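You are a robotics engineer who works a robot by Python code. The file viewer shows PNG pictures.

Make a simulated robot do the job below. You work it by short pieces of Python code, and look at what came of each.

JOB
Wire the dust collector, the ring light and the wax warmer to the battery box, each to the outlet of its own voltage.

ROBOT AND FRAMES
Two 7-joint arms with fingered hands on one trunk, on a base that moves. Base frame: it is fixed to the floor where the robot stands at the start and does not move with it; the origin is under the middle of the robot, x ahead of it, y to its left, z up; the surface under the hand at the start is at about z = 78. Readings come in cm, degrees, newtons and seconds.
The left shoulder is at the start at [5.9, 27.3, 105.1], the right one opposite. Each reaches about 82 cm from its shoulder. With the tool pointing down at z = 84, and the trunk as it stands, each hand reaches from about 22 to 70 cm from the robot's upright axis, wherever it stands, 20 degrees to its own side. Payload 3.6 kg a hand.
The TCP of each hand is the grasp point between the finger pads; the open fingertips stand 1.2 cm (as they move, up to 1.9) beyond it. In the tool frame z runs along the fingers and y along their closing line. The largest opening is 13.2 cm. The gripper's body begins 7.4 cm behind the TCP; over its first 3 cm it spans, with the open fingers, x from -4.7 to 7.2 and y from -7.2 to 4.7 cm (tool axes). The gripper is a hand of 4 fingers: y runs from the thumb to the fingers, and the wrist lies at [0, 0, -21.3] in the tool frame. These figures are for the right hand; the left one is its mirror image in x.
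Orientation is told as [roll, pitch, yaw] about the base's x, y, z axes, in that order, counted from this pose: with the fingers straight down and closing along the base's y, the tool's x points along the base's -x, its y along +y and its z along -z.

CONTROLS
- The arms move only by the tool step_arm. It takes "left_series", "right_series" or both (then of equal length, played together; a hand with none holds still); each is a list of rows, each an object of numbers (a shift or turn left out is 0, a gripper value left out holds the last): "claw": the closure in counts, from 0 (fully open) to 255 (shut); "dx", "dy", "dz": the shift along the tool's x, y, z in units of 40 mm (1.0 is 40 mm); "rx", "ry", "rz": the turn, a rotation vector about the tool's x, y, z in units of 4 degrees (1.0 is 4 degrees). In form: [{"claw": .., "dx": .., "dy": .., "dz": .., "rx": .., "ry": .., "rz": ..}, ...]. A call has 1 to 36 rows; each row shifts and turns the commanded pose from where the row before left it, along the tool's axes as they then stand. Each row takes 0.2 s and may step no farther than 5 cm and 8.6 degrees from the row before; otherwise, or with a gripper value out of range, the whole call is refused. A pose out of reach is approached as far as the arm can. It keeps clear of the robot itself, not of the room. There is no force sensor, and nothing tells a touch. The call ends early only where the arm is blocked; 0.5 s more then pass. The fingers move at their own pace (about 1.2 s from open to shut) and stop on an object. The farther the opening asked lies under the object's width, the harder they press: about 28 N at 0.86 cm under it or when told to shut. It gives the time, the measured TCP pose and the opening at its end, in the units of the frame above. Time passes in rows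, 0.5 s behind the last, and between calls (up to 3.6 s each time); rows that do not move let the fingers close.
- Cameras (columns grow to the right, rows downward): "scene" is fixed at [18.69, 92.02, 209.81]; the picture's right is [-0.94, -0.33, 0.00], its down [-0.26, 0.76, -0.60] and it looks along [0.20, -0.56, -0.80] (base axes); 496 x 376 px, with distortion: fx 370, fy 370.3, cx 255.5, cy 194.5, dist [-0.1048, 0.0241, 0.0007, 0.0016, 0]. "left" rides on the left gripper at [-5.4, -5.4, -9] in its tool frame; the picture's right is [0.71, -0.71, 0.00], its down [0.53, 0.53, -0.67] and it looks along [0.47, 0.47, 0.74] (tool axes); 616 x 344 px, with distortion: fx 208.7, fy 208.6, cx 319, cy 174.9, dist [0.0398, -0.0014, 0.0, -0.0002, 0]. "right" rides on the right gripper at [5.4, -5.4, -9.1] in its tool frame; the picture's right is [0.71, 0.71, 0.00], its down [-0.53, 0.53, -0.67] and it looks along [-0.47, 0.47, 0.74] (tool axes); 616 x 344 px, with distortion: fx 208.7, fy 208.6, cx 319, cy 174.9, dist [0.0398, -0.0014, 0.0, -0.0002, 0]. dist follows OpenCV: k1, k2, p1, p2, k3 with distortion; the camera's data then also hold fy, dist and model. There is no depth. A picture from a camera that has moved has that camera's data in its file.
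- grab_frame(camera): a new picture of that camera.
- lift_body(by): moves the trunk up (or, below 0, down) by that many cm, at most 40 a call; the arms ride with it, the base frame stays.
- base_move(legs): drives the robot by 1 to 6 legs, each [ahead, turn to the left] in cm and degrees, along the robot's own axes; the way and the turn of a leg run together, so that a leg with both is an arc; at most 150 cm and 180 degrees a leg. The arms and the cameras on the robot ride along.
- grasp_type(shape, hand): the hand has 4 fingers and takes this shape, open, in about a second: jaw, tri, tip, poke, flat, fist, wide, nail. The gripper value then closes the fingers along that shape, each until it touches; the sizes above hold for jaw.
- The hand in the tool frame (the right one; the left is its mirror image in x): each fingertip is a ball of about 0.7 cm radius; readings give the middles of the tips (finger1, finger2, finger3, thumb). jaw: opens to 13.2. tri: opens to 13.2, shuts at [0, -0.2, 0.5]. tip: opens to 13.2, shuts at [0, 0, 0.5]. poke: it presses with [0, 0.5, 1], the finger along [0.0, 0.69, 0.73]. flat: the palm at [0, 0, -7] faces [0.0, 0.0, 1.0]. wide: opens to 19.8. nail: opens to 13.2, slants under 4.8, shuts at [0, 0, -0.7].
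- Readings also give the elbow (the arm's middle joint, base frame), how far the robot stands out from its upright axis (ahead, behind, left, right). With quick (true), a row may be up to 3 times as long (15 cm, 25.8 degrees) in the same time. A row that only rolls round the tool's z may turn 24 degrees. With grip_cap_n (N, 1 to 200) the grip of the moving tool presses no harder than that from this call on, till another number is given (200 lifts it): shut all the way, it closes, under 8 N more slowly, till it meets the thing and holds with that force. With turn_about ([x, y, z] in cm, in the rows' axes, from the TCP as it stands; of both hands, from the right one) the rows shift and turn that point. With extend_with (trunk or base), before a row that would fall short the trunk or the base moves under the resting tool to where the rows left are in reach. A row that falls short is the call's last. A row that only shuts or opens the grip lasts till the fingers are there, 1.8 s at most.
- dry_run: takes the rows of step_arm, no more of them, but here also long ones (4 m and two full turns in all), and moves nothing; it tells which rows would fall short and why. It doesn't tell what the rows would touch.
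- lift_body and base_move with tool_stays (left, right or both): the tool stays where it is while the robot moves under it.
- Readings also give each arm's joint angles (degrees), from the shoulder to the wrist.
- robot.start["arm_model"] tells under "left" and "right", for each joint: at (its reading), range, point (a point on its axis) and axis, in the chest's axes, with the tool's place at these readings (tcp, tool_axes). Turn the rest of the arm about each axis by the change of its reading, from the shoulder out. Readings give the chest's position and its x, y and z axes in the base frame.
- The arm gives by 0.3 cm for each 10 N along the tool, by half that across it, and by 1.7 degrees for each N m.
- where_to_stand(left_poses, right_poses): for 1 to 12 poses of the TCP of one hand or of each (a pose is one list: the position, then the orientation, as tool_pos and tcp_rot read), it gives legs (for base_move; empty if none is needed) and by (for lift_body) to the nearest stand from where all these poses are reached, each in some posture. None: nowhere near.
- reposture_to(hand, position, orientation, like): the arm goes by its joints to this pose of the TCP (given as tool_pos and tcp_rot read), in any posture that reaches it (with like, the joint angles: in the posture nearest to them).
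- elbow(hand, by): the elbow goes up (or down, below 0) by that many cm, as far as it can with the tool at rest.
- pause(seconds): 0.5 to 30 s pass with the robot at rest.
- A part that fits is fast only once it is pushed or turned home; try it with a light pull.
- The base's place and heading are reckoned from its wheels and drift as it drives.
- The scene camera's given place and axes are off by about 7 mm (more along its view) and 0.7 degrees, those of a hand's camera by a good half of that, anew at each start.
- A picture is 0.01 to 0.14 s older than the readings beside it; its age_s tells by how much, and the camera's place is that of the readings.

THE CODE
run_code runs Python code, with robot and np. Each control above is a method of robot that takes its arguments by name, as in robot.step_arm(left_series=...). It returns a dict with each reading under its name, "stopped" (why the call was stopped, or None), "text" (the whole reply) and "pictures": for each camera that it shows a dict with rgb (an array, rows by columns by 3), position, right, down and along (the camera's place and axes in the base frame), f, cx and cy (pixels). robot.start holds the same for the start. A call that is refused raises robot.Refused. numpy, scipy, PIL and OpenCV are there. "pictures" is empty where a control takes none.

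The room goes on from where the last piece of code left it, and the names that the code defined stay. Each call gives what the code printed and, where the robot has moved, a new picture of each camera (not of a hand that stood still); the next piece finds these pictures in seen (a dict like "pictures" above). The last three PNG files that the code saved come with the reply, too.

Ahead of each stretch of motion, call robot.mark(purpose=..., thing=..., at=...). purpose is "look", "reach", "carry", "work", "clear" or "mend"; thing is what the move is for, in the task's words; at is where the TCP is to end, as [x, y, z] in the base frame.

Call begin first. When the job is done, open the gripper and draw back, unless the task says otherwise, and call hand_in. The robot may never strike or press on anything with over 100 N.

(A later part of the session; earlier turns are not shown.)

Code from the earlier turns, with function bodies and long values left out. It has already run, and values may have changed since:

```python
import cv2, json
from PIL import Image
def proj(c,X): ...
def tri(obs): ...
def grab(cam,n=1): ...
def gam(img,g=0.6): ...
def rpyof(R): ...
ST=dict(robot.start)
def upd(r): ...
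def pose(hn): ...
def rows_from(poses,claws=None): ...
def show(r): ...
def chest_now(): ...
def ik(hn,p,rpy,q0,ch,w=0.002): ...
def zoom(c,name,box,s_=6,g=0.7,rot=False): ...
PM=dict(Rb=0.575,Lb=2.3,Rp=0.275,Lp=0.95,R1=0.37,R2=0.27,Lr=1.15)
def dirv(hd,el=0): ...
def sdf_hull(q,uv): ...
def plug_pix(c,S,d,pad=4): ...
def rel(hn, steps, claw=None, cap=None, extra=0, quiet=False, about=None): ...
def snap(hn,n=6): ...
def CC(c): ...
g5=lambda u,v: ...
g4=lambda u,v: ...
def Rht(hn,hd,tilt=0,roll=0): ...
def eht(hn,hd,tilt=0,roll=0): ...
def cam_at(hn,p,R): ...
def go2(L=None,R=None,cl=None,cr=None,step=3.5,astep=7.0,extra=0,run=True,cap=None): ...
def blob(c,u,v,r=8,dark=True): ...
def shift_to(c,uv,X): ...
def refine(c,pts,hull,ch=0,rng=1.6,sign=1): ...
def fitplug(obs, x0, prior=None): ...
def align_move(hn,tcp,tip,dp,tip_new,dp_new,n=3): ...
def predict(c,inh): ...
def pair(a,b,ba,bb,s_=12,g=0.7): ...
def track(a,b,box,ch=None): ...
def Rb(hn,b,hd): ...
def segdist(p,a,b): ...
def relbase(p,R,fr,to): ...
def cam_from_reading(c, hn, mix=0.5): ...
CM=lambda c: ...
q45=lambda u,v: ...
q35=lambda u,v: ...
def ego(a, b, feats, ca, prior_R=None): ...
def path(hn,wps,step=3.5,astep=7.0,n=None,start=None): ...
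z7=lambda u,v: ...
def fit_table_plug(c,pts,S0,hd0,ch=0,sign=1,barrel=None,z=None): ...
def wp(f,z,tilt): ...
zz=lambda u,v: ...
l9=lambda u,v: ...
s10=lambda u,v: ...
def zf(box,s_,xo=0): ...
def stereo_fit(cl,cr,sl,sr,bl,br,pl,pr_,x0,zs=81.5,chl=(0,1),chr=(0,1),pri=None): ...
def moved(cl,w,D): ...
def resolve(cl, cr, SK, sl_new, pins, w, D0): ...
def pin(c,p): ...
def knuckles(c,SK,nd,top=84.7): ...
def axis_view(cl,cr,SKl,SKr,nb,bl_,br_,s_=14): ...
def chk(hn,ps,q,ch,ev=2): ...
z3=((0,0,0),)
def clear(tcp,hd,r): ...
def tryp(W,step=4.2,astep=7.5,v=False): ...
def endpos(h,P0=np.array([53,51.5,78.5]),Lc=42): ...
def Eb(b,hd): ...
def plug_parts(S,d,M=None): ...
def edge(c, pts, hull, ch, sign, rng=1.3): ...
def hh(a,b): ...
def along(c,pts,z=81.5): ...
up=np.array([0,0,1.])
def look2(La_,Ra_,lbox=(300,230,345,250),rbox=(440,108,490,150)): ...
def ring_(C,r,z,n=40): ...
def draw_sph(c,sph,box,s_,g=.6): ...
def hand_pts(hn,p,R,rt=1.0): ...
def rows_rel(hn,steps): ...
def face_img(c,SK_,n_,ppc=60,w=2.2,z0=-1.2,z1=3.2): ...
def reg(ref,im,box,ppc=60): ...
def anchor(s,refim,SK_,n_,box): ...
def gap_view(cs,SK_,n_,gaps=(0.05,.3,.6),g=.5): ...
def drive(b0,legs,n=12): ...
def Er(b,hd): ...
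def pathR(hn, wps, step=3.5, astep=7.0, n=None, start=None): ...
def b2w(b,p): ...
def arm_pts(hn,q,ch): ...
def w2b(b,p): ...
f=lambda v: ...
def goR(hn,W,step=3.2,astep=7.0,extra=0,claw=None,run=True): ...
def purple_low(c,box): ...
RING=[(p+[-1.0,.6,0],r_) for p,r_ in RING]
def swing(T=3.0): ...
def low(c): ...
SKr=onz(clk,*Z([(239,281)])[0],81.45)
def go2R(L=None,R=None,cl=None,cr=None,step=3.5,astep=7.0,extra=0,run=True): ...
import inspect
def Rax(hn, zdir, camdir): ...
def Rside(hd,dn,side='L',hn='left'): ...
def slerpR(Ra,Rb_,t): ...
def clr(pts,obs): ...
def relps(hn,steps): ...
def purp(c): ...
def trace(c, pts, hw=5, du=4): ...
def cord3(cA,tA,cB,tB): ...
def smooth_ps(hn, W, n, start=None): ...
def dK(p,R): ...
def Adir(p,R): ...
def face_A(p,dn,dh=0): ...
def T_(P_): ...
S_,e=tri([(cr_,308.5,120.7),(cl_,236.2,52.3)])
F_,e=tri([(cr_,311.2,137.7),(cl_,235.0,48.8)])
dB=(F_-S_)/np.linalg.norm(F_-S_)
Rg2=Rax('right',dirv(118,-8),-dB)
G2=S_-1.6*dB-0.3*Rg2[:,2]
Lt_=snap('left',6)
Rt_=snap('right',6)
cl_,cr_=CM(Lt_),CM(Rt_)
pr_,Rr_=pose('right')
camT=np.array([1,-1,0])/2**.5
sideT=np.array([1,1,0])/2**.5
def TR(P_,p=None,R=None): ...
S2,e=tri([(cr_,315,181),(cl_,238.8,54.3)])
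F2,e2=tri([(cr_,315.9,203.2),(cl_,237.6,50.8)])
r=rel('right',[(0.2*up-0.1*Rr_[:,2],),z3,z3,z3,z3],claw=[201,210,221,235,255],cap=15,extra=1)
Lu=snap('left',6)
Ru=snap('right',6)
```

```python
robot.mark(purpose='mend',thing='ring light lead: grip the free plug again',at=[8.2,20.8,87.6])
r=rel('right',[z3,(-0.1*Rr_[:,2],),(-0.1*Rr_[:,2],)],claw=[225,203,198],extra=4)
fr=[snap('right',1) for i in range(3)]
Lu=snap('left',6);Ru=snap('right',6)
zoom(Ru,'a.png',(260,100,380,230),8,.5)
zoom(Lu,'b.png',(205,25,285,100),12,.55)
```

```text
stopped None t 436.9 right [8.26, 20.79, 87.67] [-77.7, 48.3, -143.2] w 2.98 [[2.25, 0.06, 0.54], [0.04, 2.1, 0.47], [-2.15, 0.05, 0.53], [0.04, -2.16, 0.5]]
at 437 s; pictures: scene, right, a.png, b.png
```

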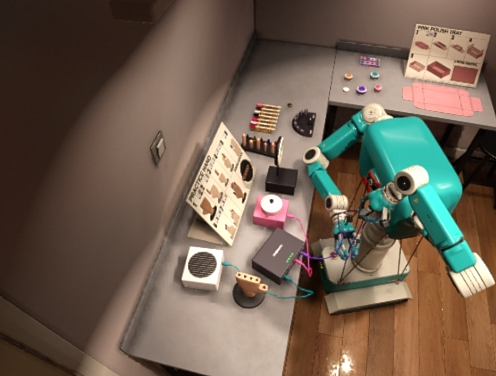

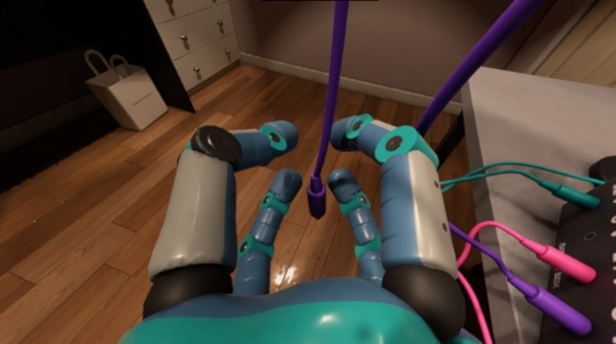

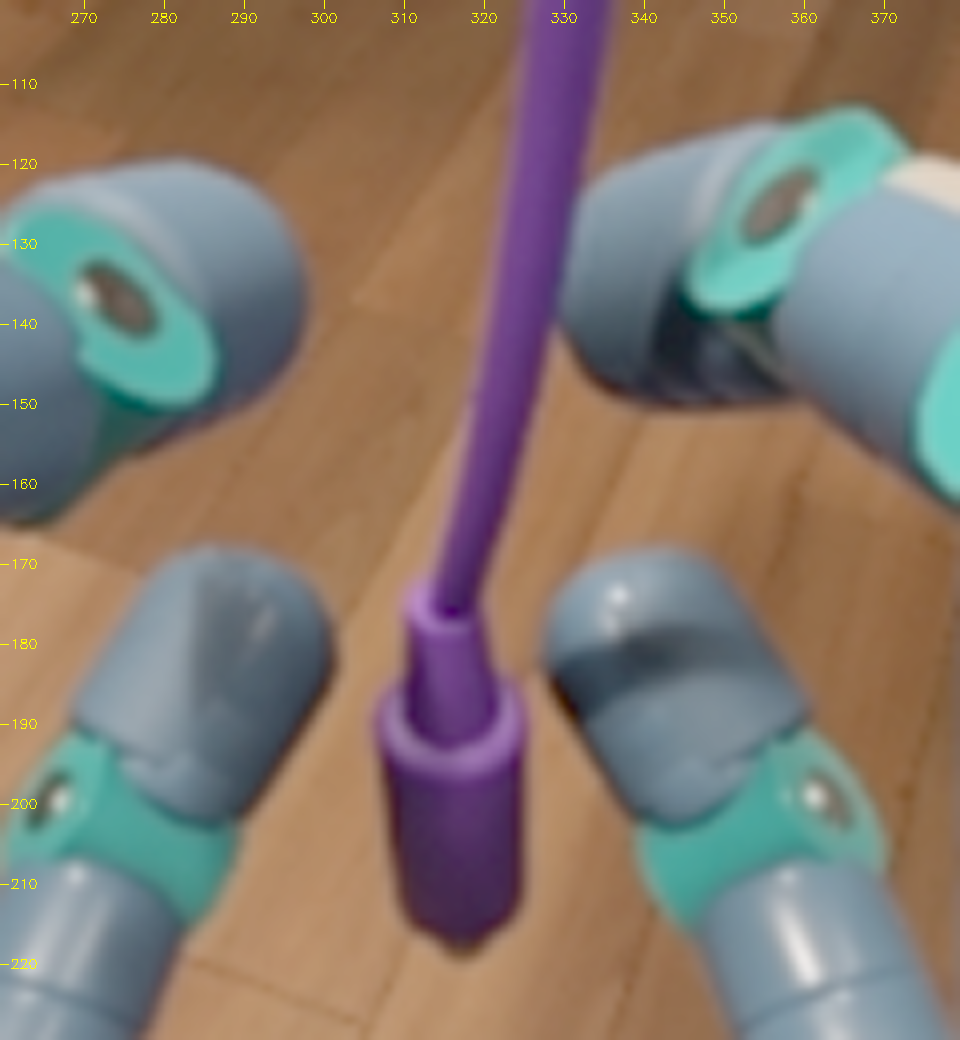

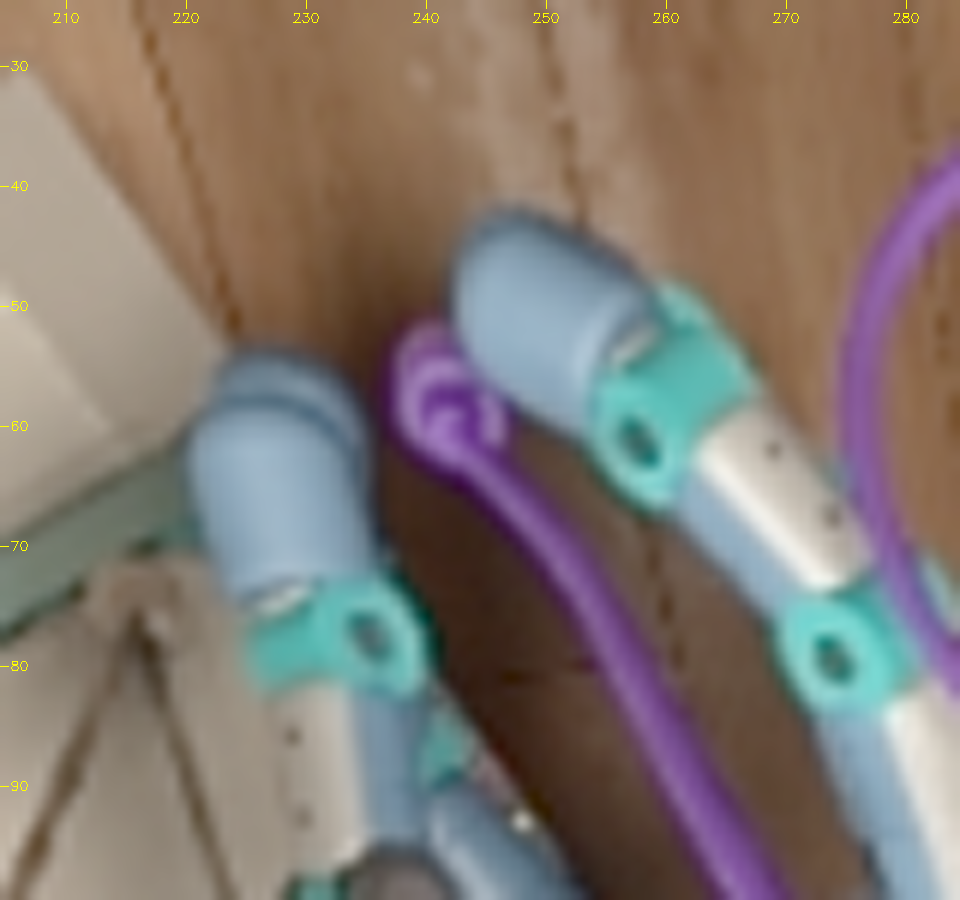

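```python
def plug_c(c,box):
    a=purp(c)[box[1]:box[3],box[0]:box[2]];w=np.clip(a-12,0,None);yy,xx=np.mgrid[box[1]:box[3],box[0]:box[2]]
    return np.round([(w*xx).sum()/w.sum(),(w*yy).sum()/w.sum()],2)
print([plug_c(c,(303,170,328,225)) for c in fr+[Ru]])
Lu=snap('left',6);Ru=snap('right',6);print(plug_c(Ru,(303,170,328,225)))
zoom(Ru,'a.png',(280,140,350,225),12,.5)
zoom(Lu,'b.png',(215,35,265,80),18,.55)
```

```text
[array([316.47, 190.87]), array([316.49, 190.42]), array([316.41, 190.32]), array([316.45, 188.95])]
[316.4  188.13]
at 437 s; pictures: a.png, b.png
```

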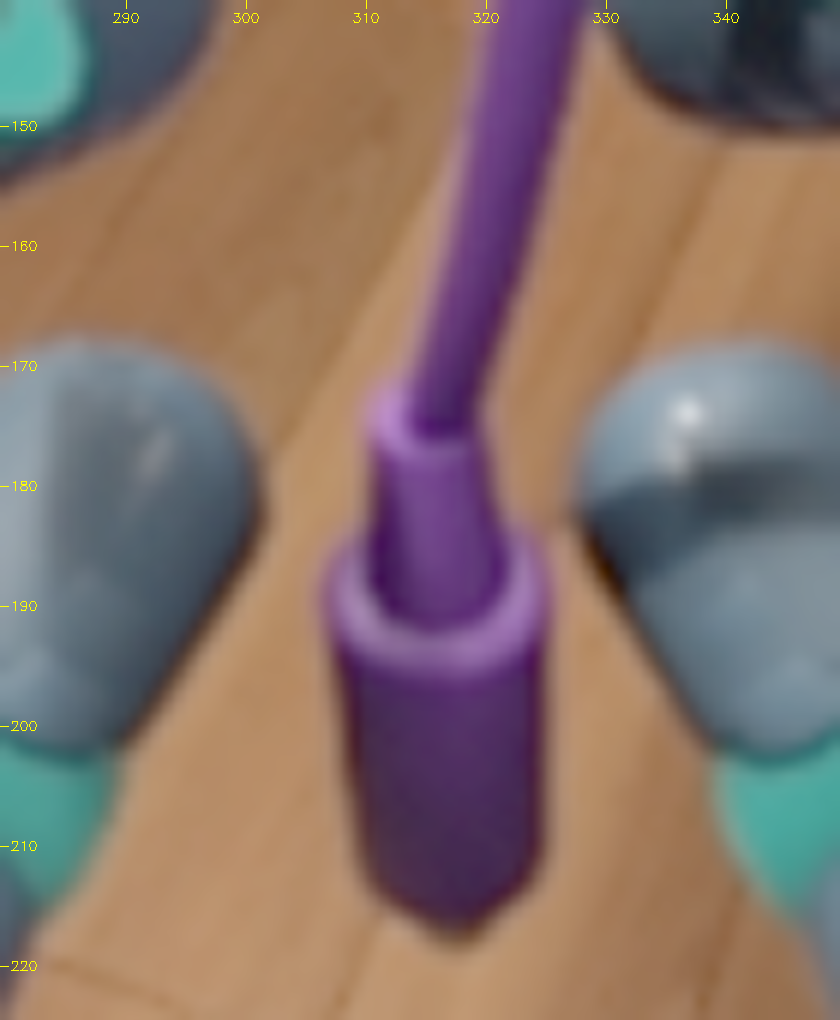

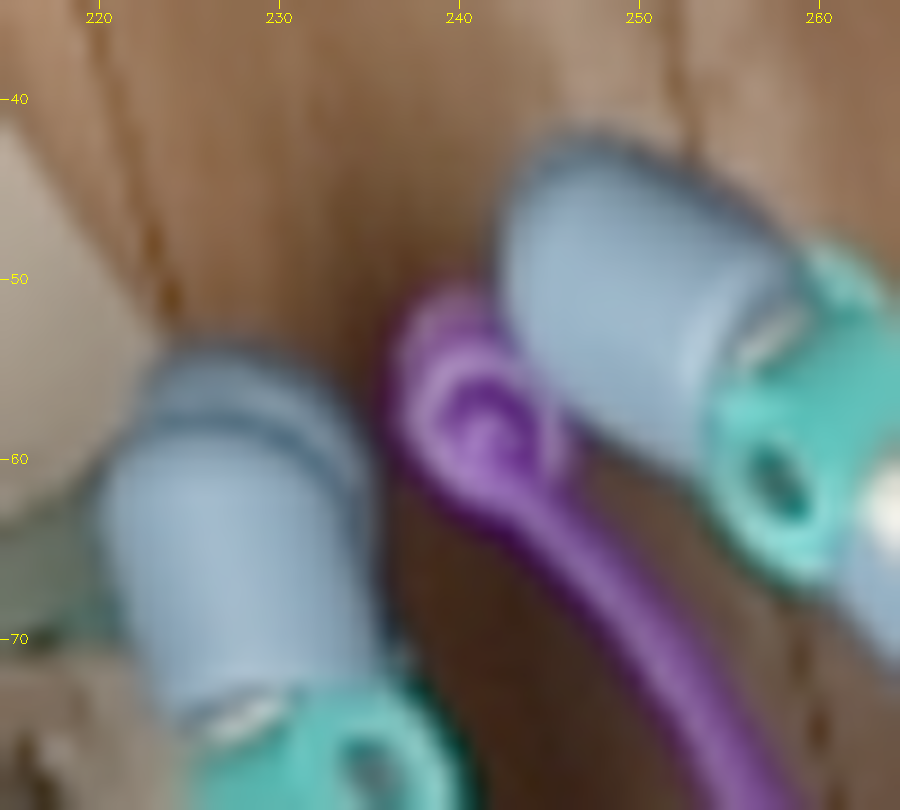

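```python
for i in range(4):
    r=upd(robot.pause(seconds=0.6));c=grab('right',1);print(r['clock'],plug_c(c,(303,160,328,225)))
Lu=snap('left',6);Ru=snap('right',6);print(plug_c(Ru,(303,160,328,225)))
zoom(Ru,'a.png',(280,140,350,225),12,.5)
zoom(Lu,'b.png',(215,35,265,80),18,.55)
```

```text
437.9 [316.42 183.61]
438.5 [316.55 182.73]
439.1 [316.57 182.64]
439.7 [316.54 182.02]
[316.55 182.1 ]
at 440 s; pictures: scene, a.png, b.png
```

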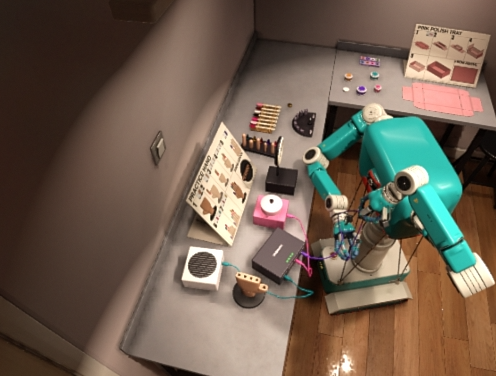

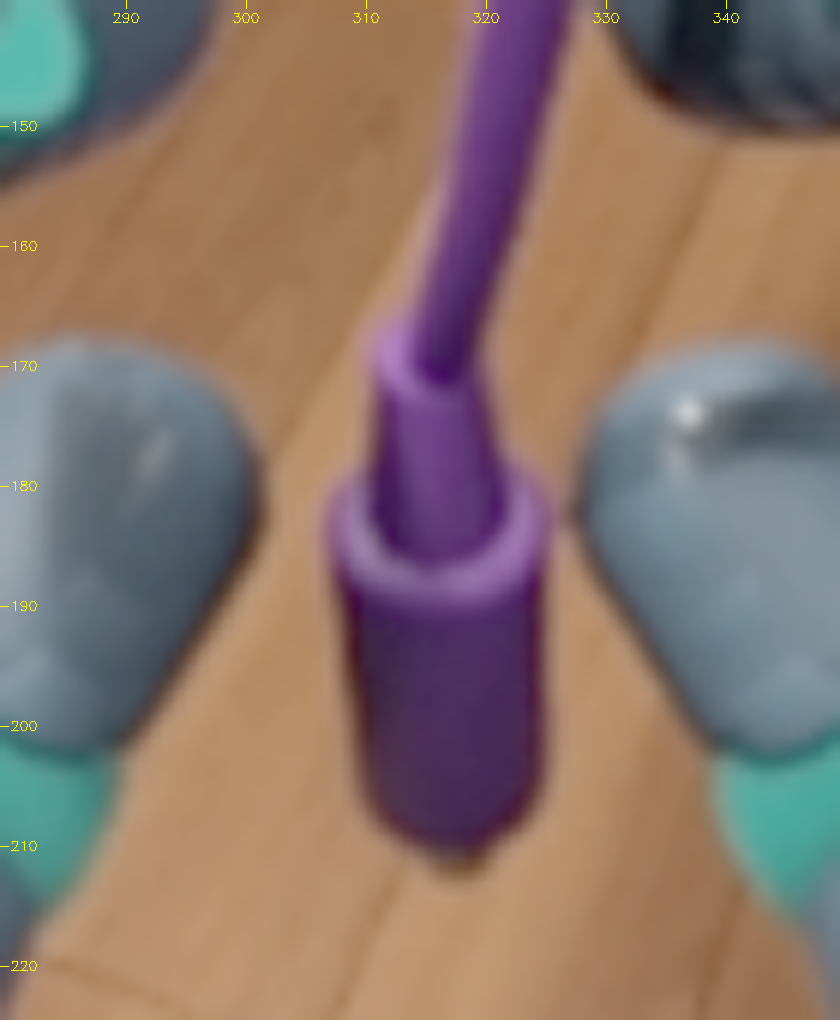

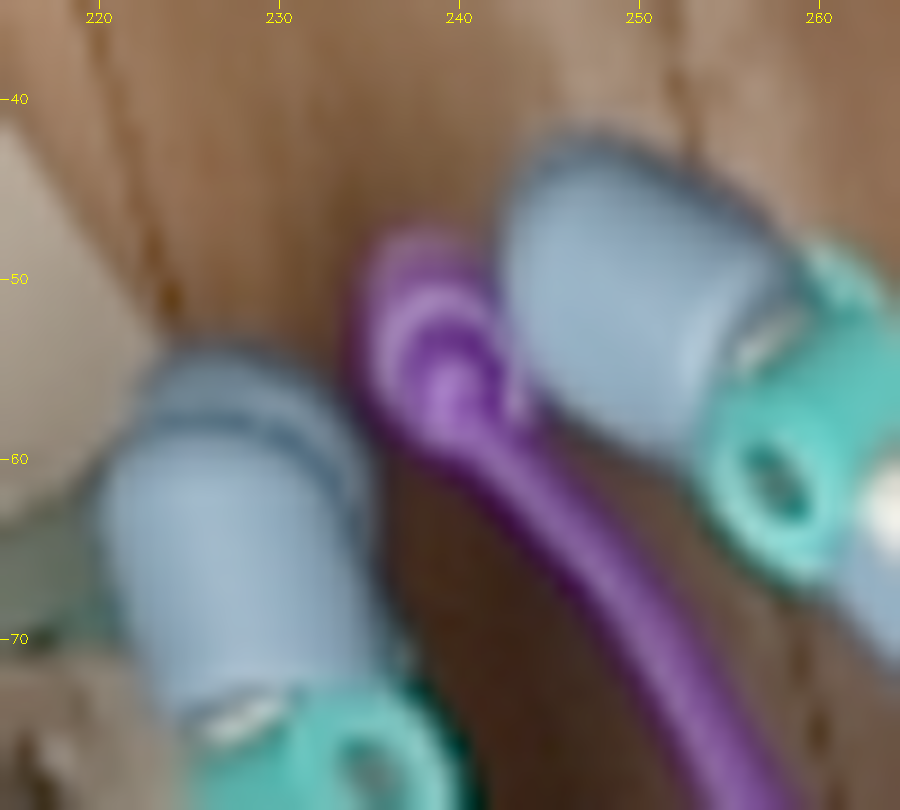

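```python
cl_,cr_=CM(Lu),CM(Ru);pr_,Rr_=pose('right')
tp=pr_+Ru['tips']@Rr_.T;print(np.round(proj(cl_,tp),1),np.round(proj(cr_,tp),1))
for du,dv in((0,0),(1.2,.4)):
    S2,e=tri([(cr_,316,183),(cl_,239.2+du,55+dv)]);F2,e2=tri([(cr_,317,205),(cl_,237.9+du,51.3+dv)]);Q2,e3=tri([(cr_,314.8,168.5),(cl_,239.5+du,56.2+dv)])
    print('ahead, side, depth S',TR(S2),e,'F',TR(F2),e2,'relief top',TR(Q2),np.linalg.norm(F2-S2))
# depth of the cord above the plug, from its width and the two views
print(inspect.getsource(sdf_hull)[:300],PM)
```

```text
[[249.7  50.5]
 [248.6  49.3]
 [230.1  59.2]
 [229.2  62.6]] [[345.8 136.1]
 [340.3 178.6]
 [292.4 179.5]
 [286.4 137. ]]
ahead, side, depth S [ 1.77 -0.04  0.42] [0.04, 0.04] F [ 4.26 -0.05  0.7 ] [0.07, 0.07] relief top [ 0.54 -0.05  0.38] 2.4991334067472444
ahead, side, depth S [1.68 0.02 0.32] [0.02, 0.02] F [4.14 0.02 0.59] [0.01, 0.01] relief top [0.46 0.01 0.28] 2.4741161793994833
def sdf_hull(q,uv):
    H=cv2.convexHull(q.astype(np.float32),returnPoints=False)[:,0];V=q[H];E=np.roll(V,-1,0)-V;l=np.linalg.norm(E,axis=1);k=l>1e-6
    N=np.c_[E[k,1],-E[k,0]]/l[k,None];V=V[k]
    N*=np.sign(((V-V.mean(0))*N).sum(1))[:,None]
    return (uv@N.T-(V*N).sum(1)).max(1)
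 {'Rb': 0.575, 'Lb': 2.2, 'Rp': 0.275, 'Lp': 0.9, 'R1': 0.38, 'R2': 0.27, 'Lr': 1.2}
at 440 s; pictures: none, as the robot has not moved
```

```python
r=rel('right',[(-0.25*Rr_[:,2]-.05*up,),(-0.15*Rr_[:,2],),z3],claw=[205,212,217],extra=1)
Lv=snap('left',6);Rv=snap('right',6)
zoom(Rv,'a.png',(275,120,355,215),11,.5)
zoom(Lv,'b.png',(215,35,265,80),18,.55)
```

```text
stopped None t 441.6 right [8.26, 20.54, 87.6] [-77.7, 48.3, -143.2] w 1.67 [[1.03, -0.06, 0.25], [-0.06, 1.09, 0.31], [-1.04, 0.02, 0.37], [-0.01, -1.25, 0.34]]
at 442 s; pictures: scene, right, a.png, b.png
```

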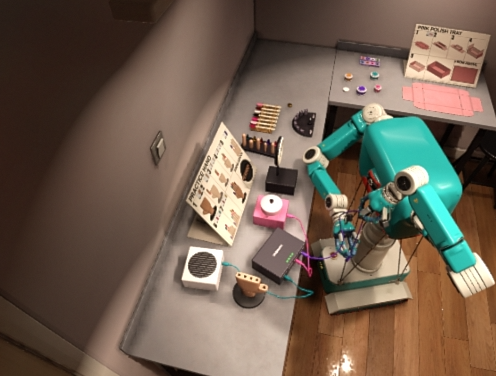

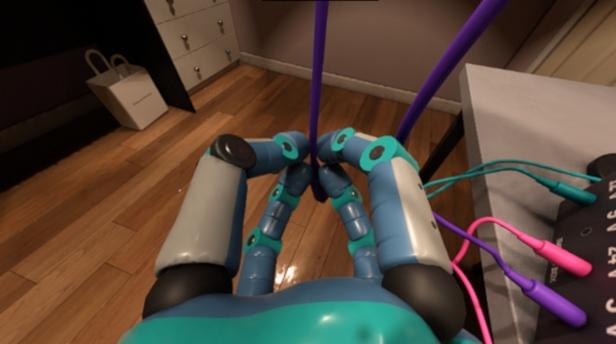

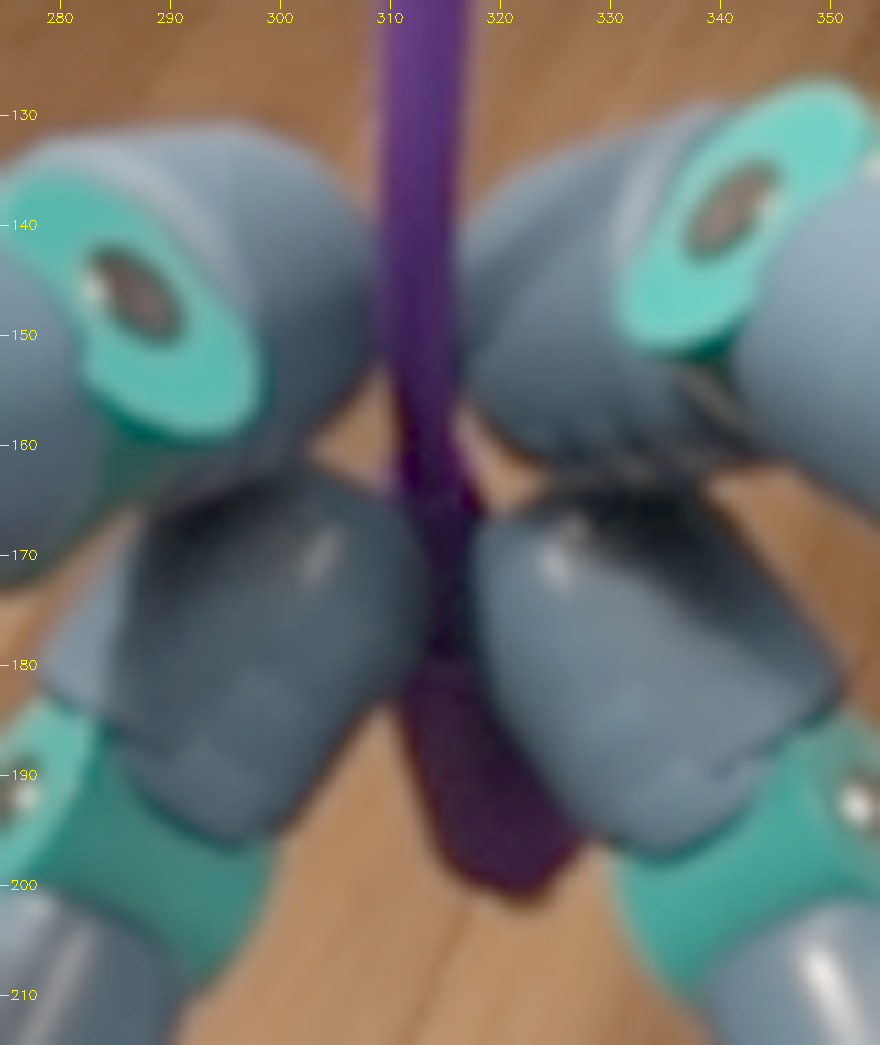

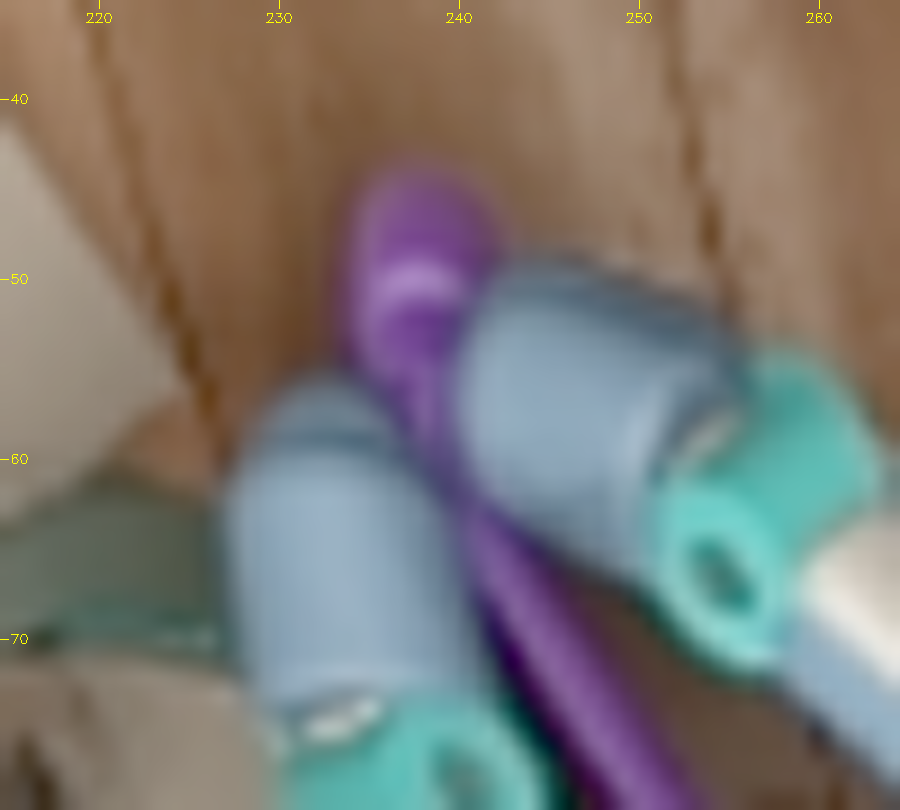

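```python
r=rel('right',[z3,z3,z3],claw=[226,238,255],cap=15,extra=1)
Lv=snap('left',6);Rv=snap('right',6)
zoom(Rv,'a.png',(275,120,355,215),11,.45)
zoom(Lv,'b.png',(215,35,265,80),18,.55)
```

```text
stopped None t 444.0 right [8.26, 20.54, 87.64] [-77.7, 48.3, -143.2] w 1.37 [[0.94, -0.06, 0.26], [-0.04, 0.85, 0.31], [-1.04, 0.02, 0.37], [0.02, -0.97, 0.23]]
at 444 s; pictures: scene, right, a.png, b.png
```

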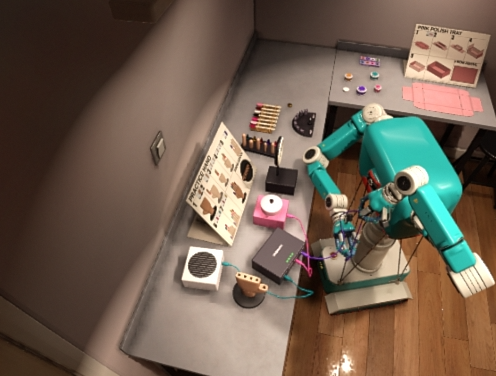

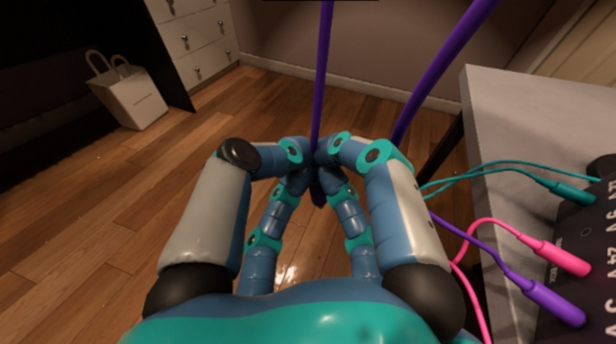

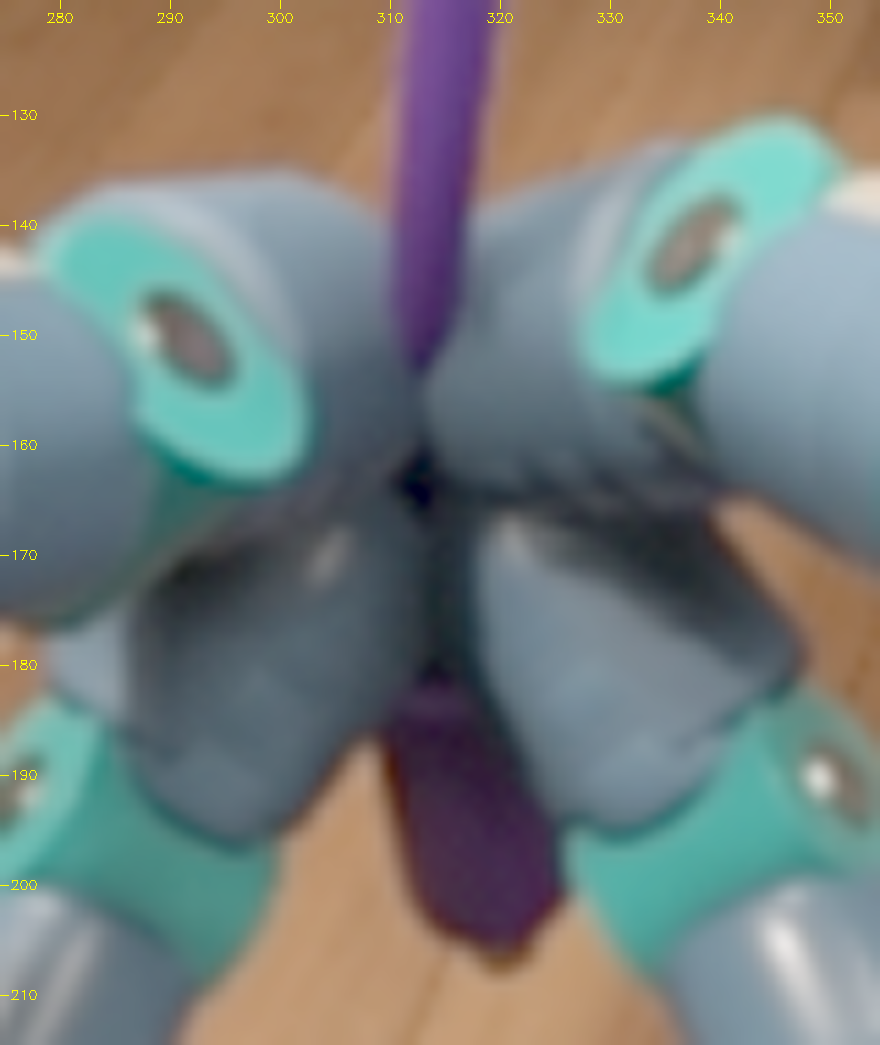

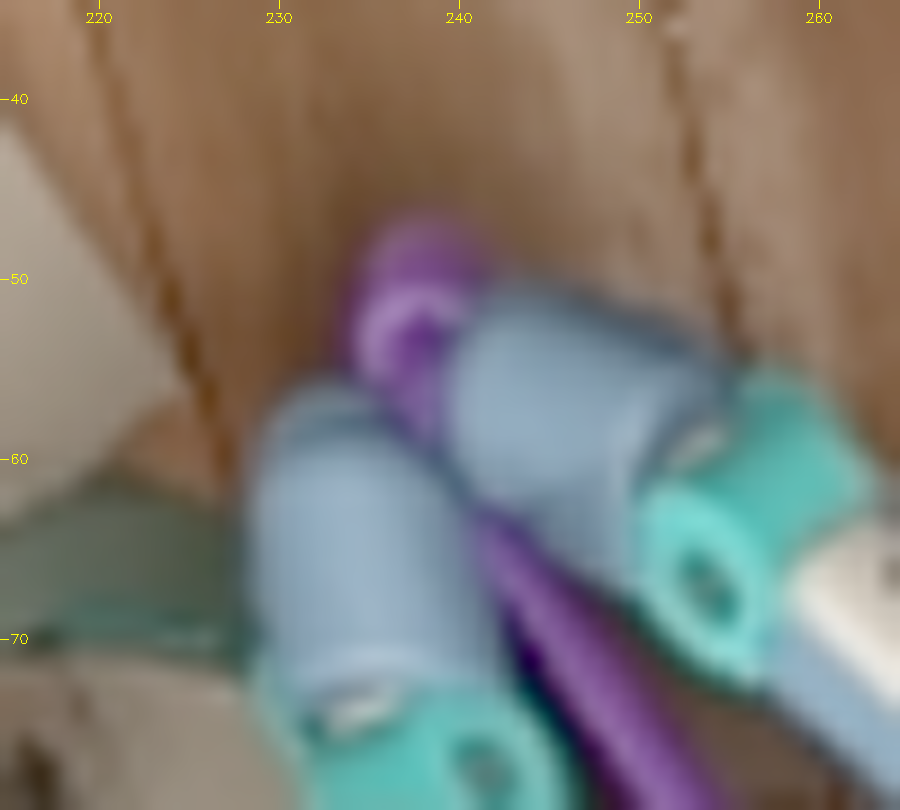

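```python
cl_,cr_=CM(Lv),CM(Rv);pr_,Rr_=pose('right')
S2,e=tri([(cr_,315.3,179),(cl_,238.2+.6,54.3+.2)]);F2,e2=tri([(cr_,318.5,199),(cl_,238+.6,50.5+.2)])
print(TR(S2),e,TR(F2),e2,np.linalg.norm(F2-S2))
d2=(F2-S2)/np.linalg.norm(F2-S2);inhB=(Rr_.T@(S2-pr_),Rr_.T@d2);print(inhB,np.degrees(np.arcsin(inhB[1][2])),np.degrees(np.arcsin(inhB[1]@sideT)))
ndr=dirv(9);print(SKr)
def R_for(dirw,inh_d,roll):
    # hand frame with the plug along dirw; the wrist leans by roll towards -y
    l_=np.cross(up,dirw);l_/=np.linalg.norm(l_);u_=np.cross(dirw,l_)
    back=np.cos(np.radians(roll))*u_-np.sin(np.radians(roll))*l_
    a=inh_d;b_=np.array([0,0,-1.]);b_=b_-(b_@a)*a;b_/=np.linalg.norm(b_)
    return np.c_[dirw,back,np.cross(dirw,back)]@np.c_[a,b_,np.cross(a,b_)].T
Rpre=R_for(ndr,inhB[1],15);Ppre=SKr-ndr*(3.1+3.0)-Rpre@inhB[0];print(Ppre,rpyof(Rpre),Rpre[:,2])
ch=chest_now();qL=np.array(ST['left_joint angles']);qR=np.array(ST['right_joint angles'])
pl_,Rl_=pose('left')
Mm=np.array([21,1,89.]);WR=[(np.array([13,13,90.]),slerpR(Rr_,Rpre,.35)),(Mm,slerpR(Rr_,Rpre,.75))]
WL=[face_A([8.5,15,110],70,-5),face_A([9,9,104.5],75,-10)]
pl=smooth_ps('left',WL,16);pr=smooth_ps('right',WR,16);q1,q2=qL.copy(),qR.copy()
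for i,((p,R),(pp,RR)) in enumerate(zip(pl,pr)):
    q1,e1,el1=ik('left',p,rpyof(R),q1,ch);q2,e2,el2=ik('right',pp,rpyof(RR),q2,ch);a,b=arm_pts('left',q1,ch),arm_pts('right',q2,ch)
    if i%2==0: print(i,'rA',dK(p,R)[1],'rB %.1f'%np.linalg.norm(p-pp),'dir',TR(p,pp,RR),np.round(q1),e1,'|',np.round(q2),np.round(el2),e2,hh(b,RING)[0],hh(a,b)[0])
print(robot.dry_run(left_series=rows_from(pl,None),right_series=rows_from(pr,None))['text'][:200])
```

```text
[1.73 0.02 0.68] [0.01, 0.01] [3.94 0.18 0.92] [0.02, 0.02] 2.2290376560363225
(array([-1.2 ,  1.24,  0.68]), array([-0.65,  0.75,  0.11])) 6.2031373823616445 3.9298333817406164
[37.27 -9.5  81.45]
[ 29.49 -10.77  81.95] [ 14.52   7.28 -39.84] [ 0.07  0.27 -0.96]
0 rA 35.1 rB 25.9 dir [-25.57   2.35  -3.58] [138.  94. -76. 125. 127. -93. -91.] 0.0 | [ 60.   6. -67. 101.  37. -24. 148.] [ 32. -23.  85.] 0.0 13.29 15.12
2 rA 35.1 rB 25.8 dir [-25.36   2.54  -3.76] [138.  94. -76. 126. 127. -93. -90.] 0.0 | [ 61.   6. -67. 101.  38. -24. 148.] [ 33. -23.  85.] 0.0 12.9 14.88
4 rA 34.8 rB 24.8 dir [-24.05   3.52  -4.73] [138.  93. -76. 127. 127. -93. -85.] 0.0 | [ 67.  10. -68. 104.  44. -27. 145.] [ 35. -23.  88.] 0.0 9.87 13.5
6 rA 34.2 rB 22.9 dir [-21.48   4.98  -6.14] [139.  90. -75. 130. 127. -93. -74.] 0.0 | [ 75.  17. -68. 109.  58. -33. 135.] [ 38. -23.  94.] 0.0 6.26 11.08
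8 rA 33.1 rB 21.2 dir [-18.89   6.35  -7.27] [140.  84. -75. 133. 128. -92. -59.] 0.0 | [ 82.  24. -67. 113.  73. -44. 121.] [ 40. -25.  99.] 0.0 4.77 9.08
10 rA 31.8 rB 20.2 dir [-17.12   7.57  -7.6 ] [140.  77. -75. 136. 128. -90. -44.] 0.0 | [ 88.  31. -67. 118.  82. -54. 110.] [ 42. -27. 103.] 0.0 5.36 7.97
12 rA 30.7 rB 20.4 dir [-16.49   9.29  -7.59] [139.  71. -75. 137. 128. -87. -34.] 0.0 | [ 91.  36. -68. 122.  86. -61. 103.] [ 43. -30. 106.] 0.0 6.42 8.43
14 rA 30.3 rB 21.0 dir [-16.4   10.57  -7.78] [138.  68. -76. 138. 127. -85. -30.] 0.0 | [ 92.  39. -68. 124.  87. -64.  99.] [ 43. -31. 107.] 0.0 7.3 8.99
16 rA 30.3 rB 21.2 dir [-16.42  10.83  -7.85] [138.  68. -76. 138. 127. -85. -30.] 0.0 | [ 93.  40. -69. 125.  87. -65.  99.] [ 43. -31. 107.] 0.0 7.44 9.15
every row is in reach
left fingertips at the last pose, as now bent (base frame): [[8.7, 9.3, 104.2], [9.1, 8.5, 104.2], [9.8, 9.0, 104.5], [9.4, 10.0, 104.4]]
right fingertips at the last pose, as no
at 445 s; pictures: scene
```

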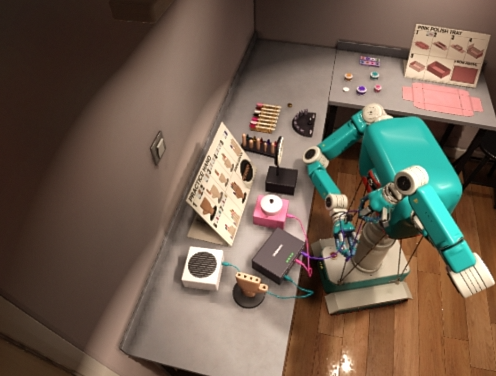

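```python
Mm=np.array([22.3,-1.,88.5]);WR=[(np.array([13.3,12,90.]),slerpR(Rr_,Rpre,.35)),(Mm,slerpR(Rr_,Rpre,.8))]
WL=[face_A([8,15.5,110],70,-5),face_A([8.5,9,104.5],78,-10)]
pl=smooth_ps('left',WL,20);pr=smooth_ps('right',WR,20)
print([(dK(p,R)[1],round(float(np.linalg.norm(p-pp)),1)) for (p,R),(pp,RR) in zip(pl,pr)][::2])
kw=dict(left_series=rows_from(pl,None),right_series=rows_from(pr,None))
d=robot.dry_run(**kw);print(d['text'][:60])
if 'every row is in reach' in d['text']:
    robot.mark(purpose='carry',thing="ring light lead: free plug to the ring light",at=[22.3,-1,88.5])
    r=upd(robot.step_arm(**kw));show(r)
    Ls=snap('left',2);Rs=snap('right',2);Sn=grab('scene',4)
    Image.fromarray(np.vstack([cv2.resize(gam(c['rgb'],.6),None,fx=2,fy=2,interpolation=cv2.INTER_CUBIC) for c in (Rs,Ls)])).save('a.png')
    zoom(Sn,'b.png',(270,150,400,290),7,.7)
```

```text
[(35.1, 25.9), (35.1, 25.8), (34.9, 25.2), (34.5, 23.8), (33.9, 22.3), (32.9, 21.4), (32.0, 21.3), (31.2, 21.8), (30.7, 22.7), (30.5, 23.3), (30.5, 23.4)]
every row is in reach
left fingertips at the last pose, as n
stopped None t 450.3
left [8.67, 9.12, 104.6] [-8.5, 8.5, 169.1] w 1.25 q [144.1, 69.8, -84.2, 136.5, 131.1, -81.4, -36.4] el [-10.34, 31.4, 128.1]
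right [22.45, -1.07, 88.49] [7.3, 23.4, -49.3] w 0.78 q [107.1, 46.0, -84.2, 127.4, 93.1, -52.8, 95.2] el [41.56, -32.66, 114.39]
at 450 s; pictures: scene, right, left, a.png, b.png
```

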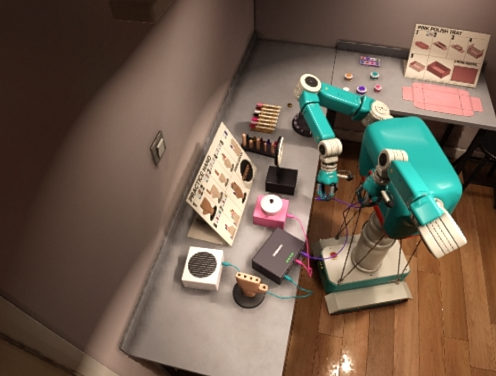

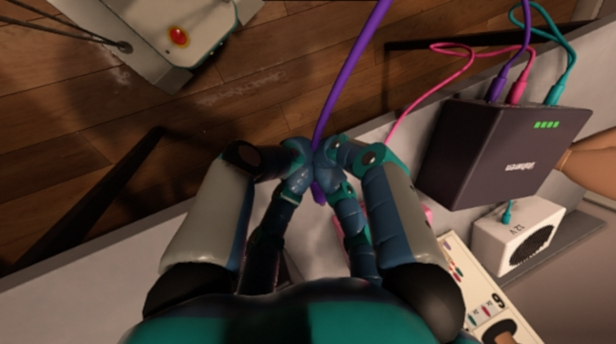

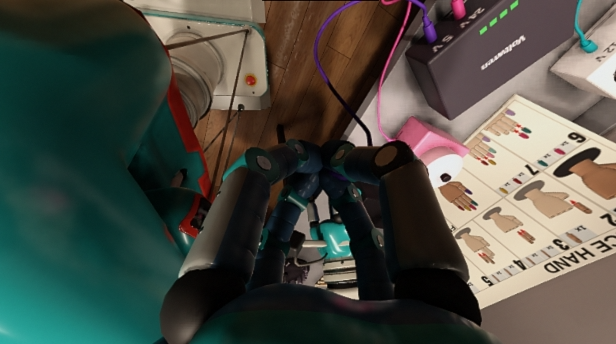

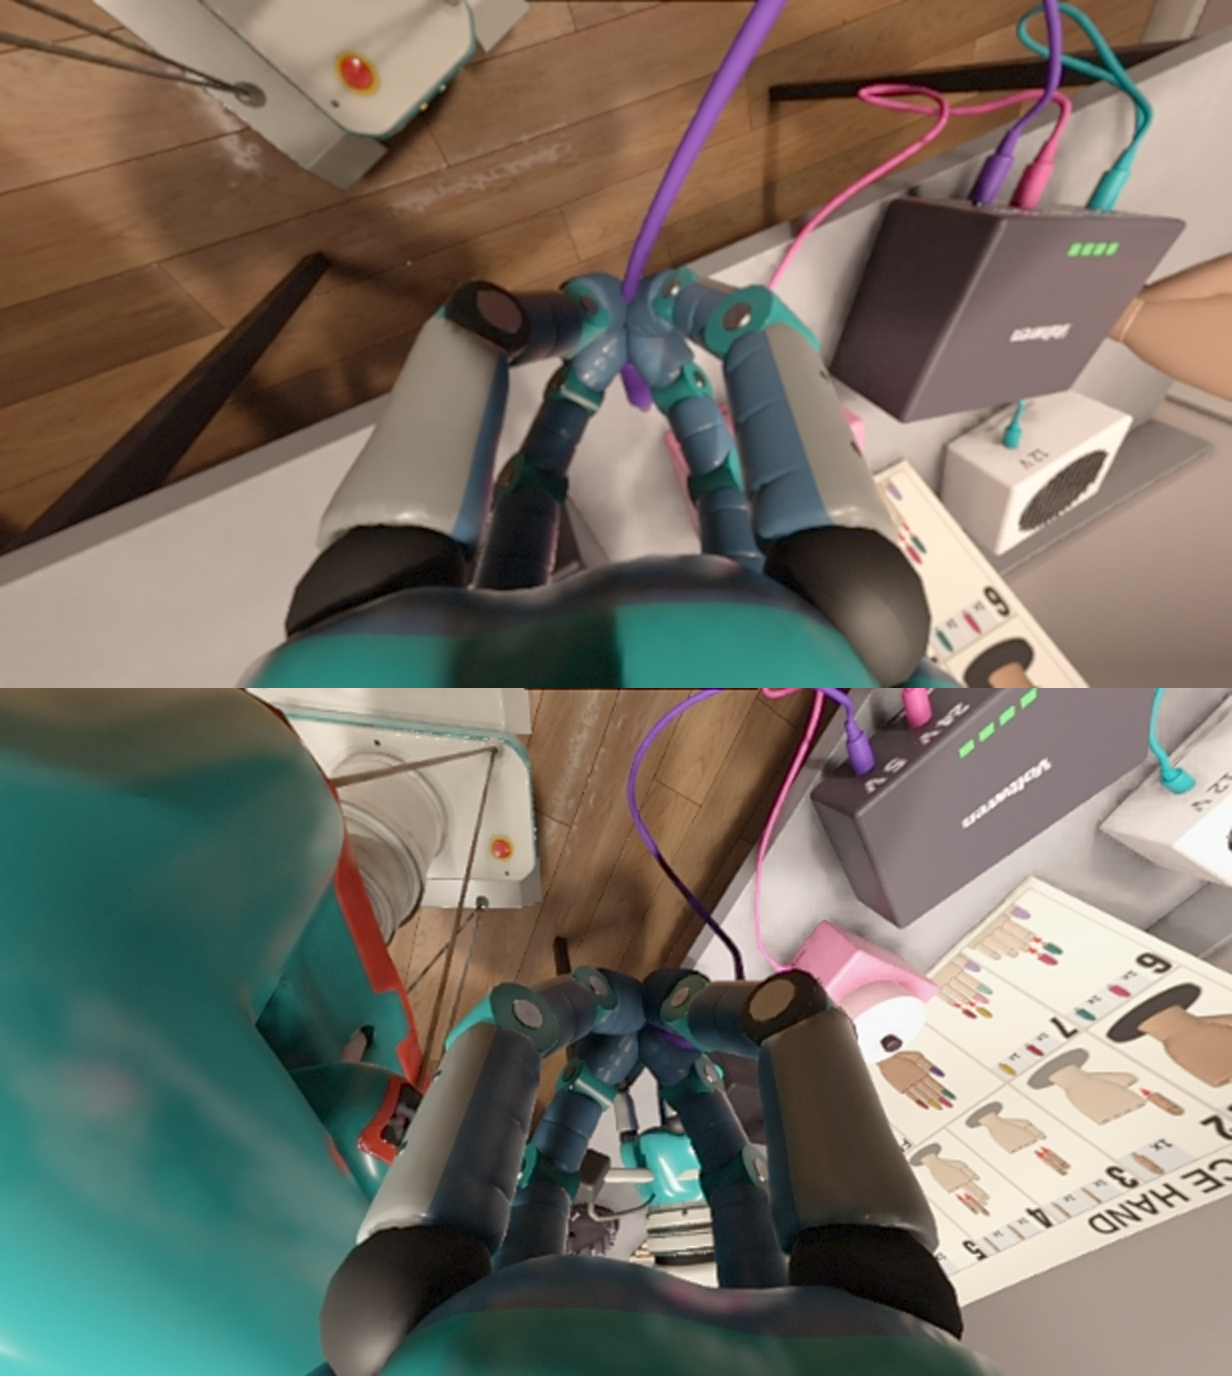

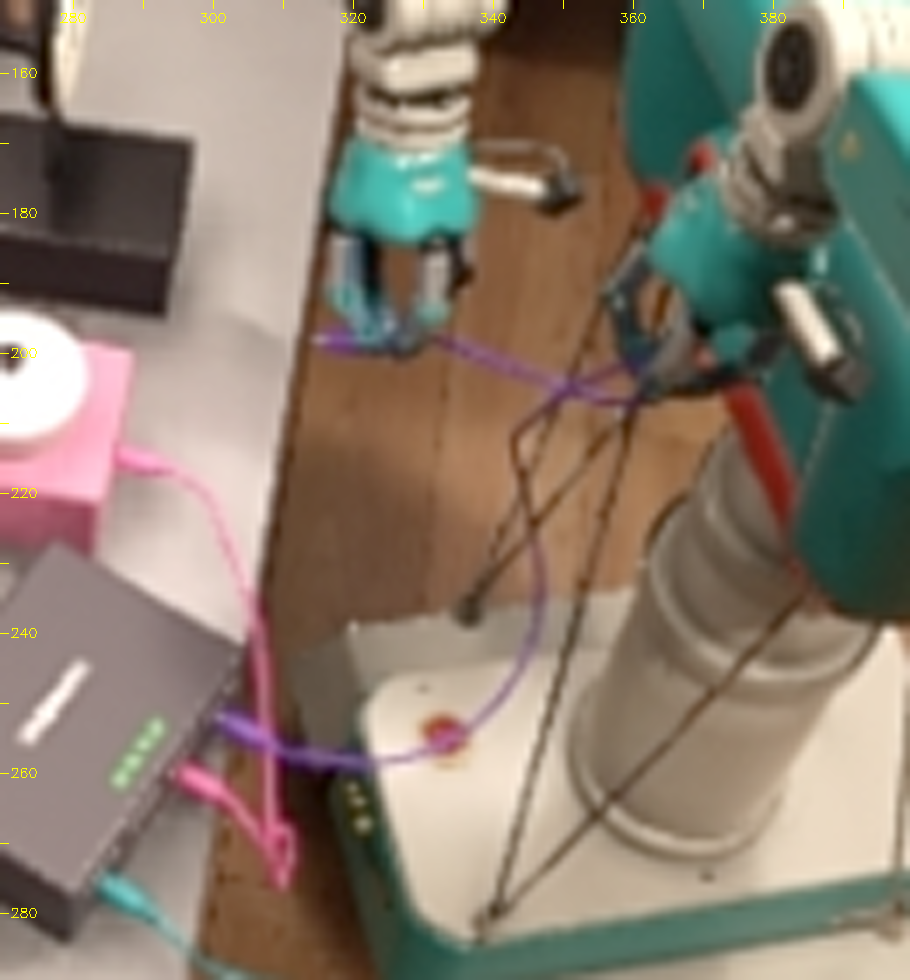

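```python
robot.mark(purpose='clear',thing="ring light lead: let go of the cord",at=[9,9,105.5])
r=rel('left',[z3,z3,((0,0,.4),),((.3,0,.6),)],claw=[225,200,188,188],extra=4)
Ls=snap('left',2);Rs=snap('right',2);Sn=grab('scene',4)
Image.fromarray(np.vstack([cv2.resize(gam(c['rgb'],.6),None,fx=2,fy=2,interpolation=cv2.INTER_CUBIC) for c in (Rs,Ls)])).save('a.png')
zoom(Sn,'b.png',(270,150,400,290),7,.7)
```

```text
stopped None t 452.4 left [8.96, 9.1, 105.65] [-8.5, 8.6, 169.1] w 3.38 [[-2.4, 0.02, 0.47], [-0.03, 2.36, 0.49], [2.39, -0.04, 0.43], [0.0, -2.4, 0.51]]
at 453 s; pictures: scene, left, a.png, b.png
```

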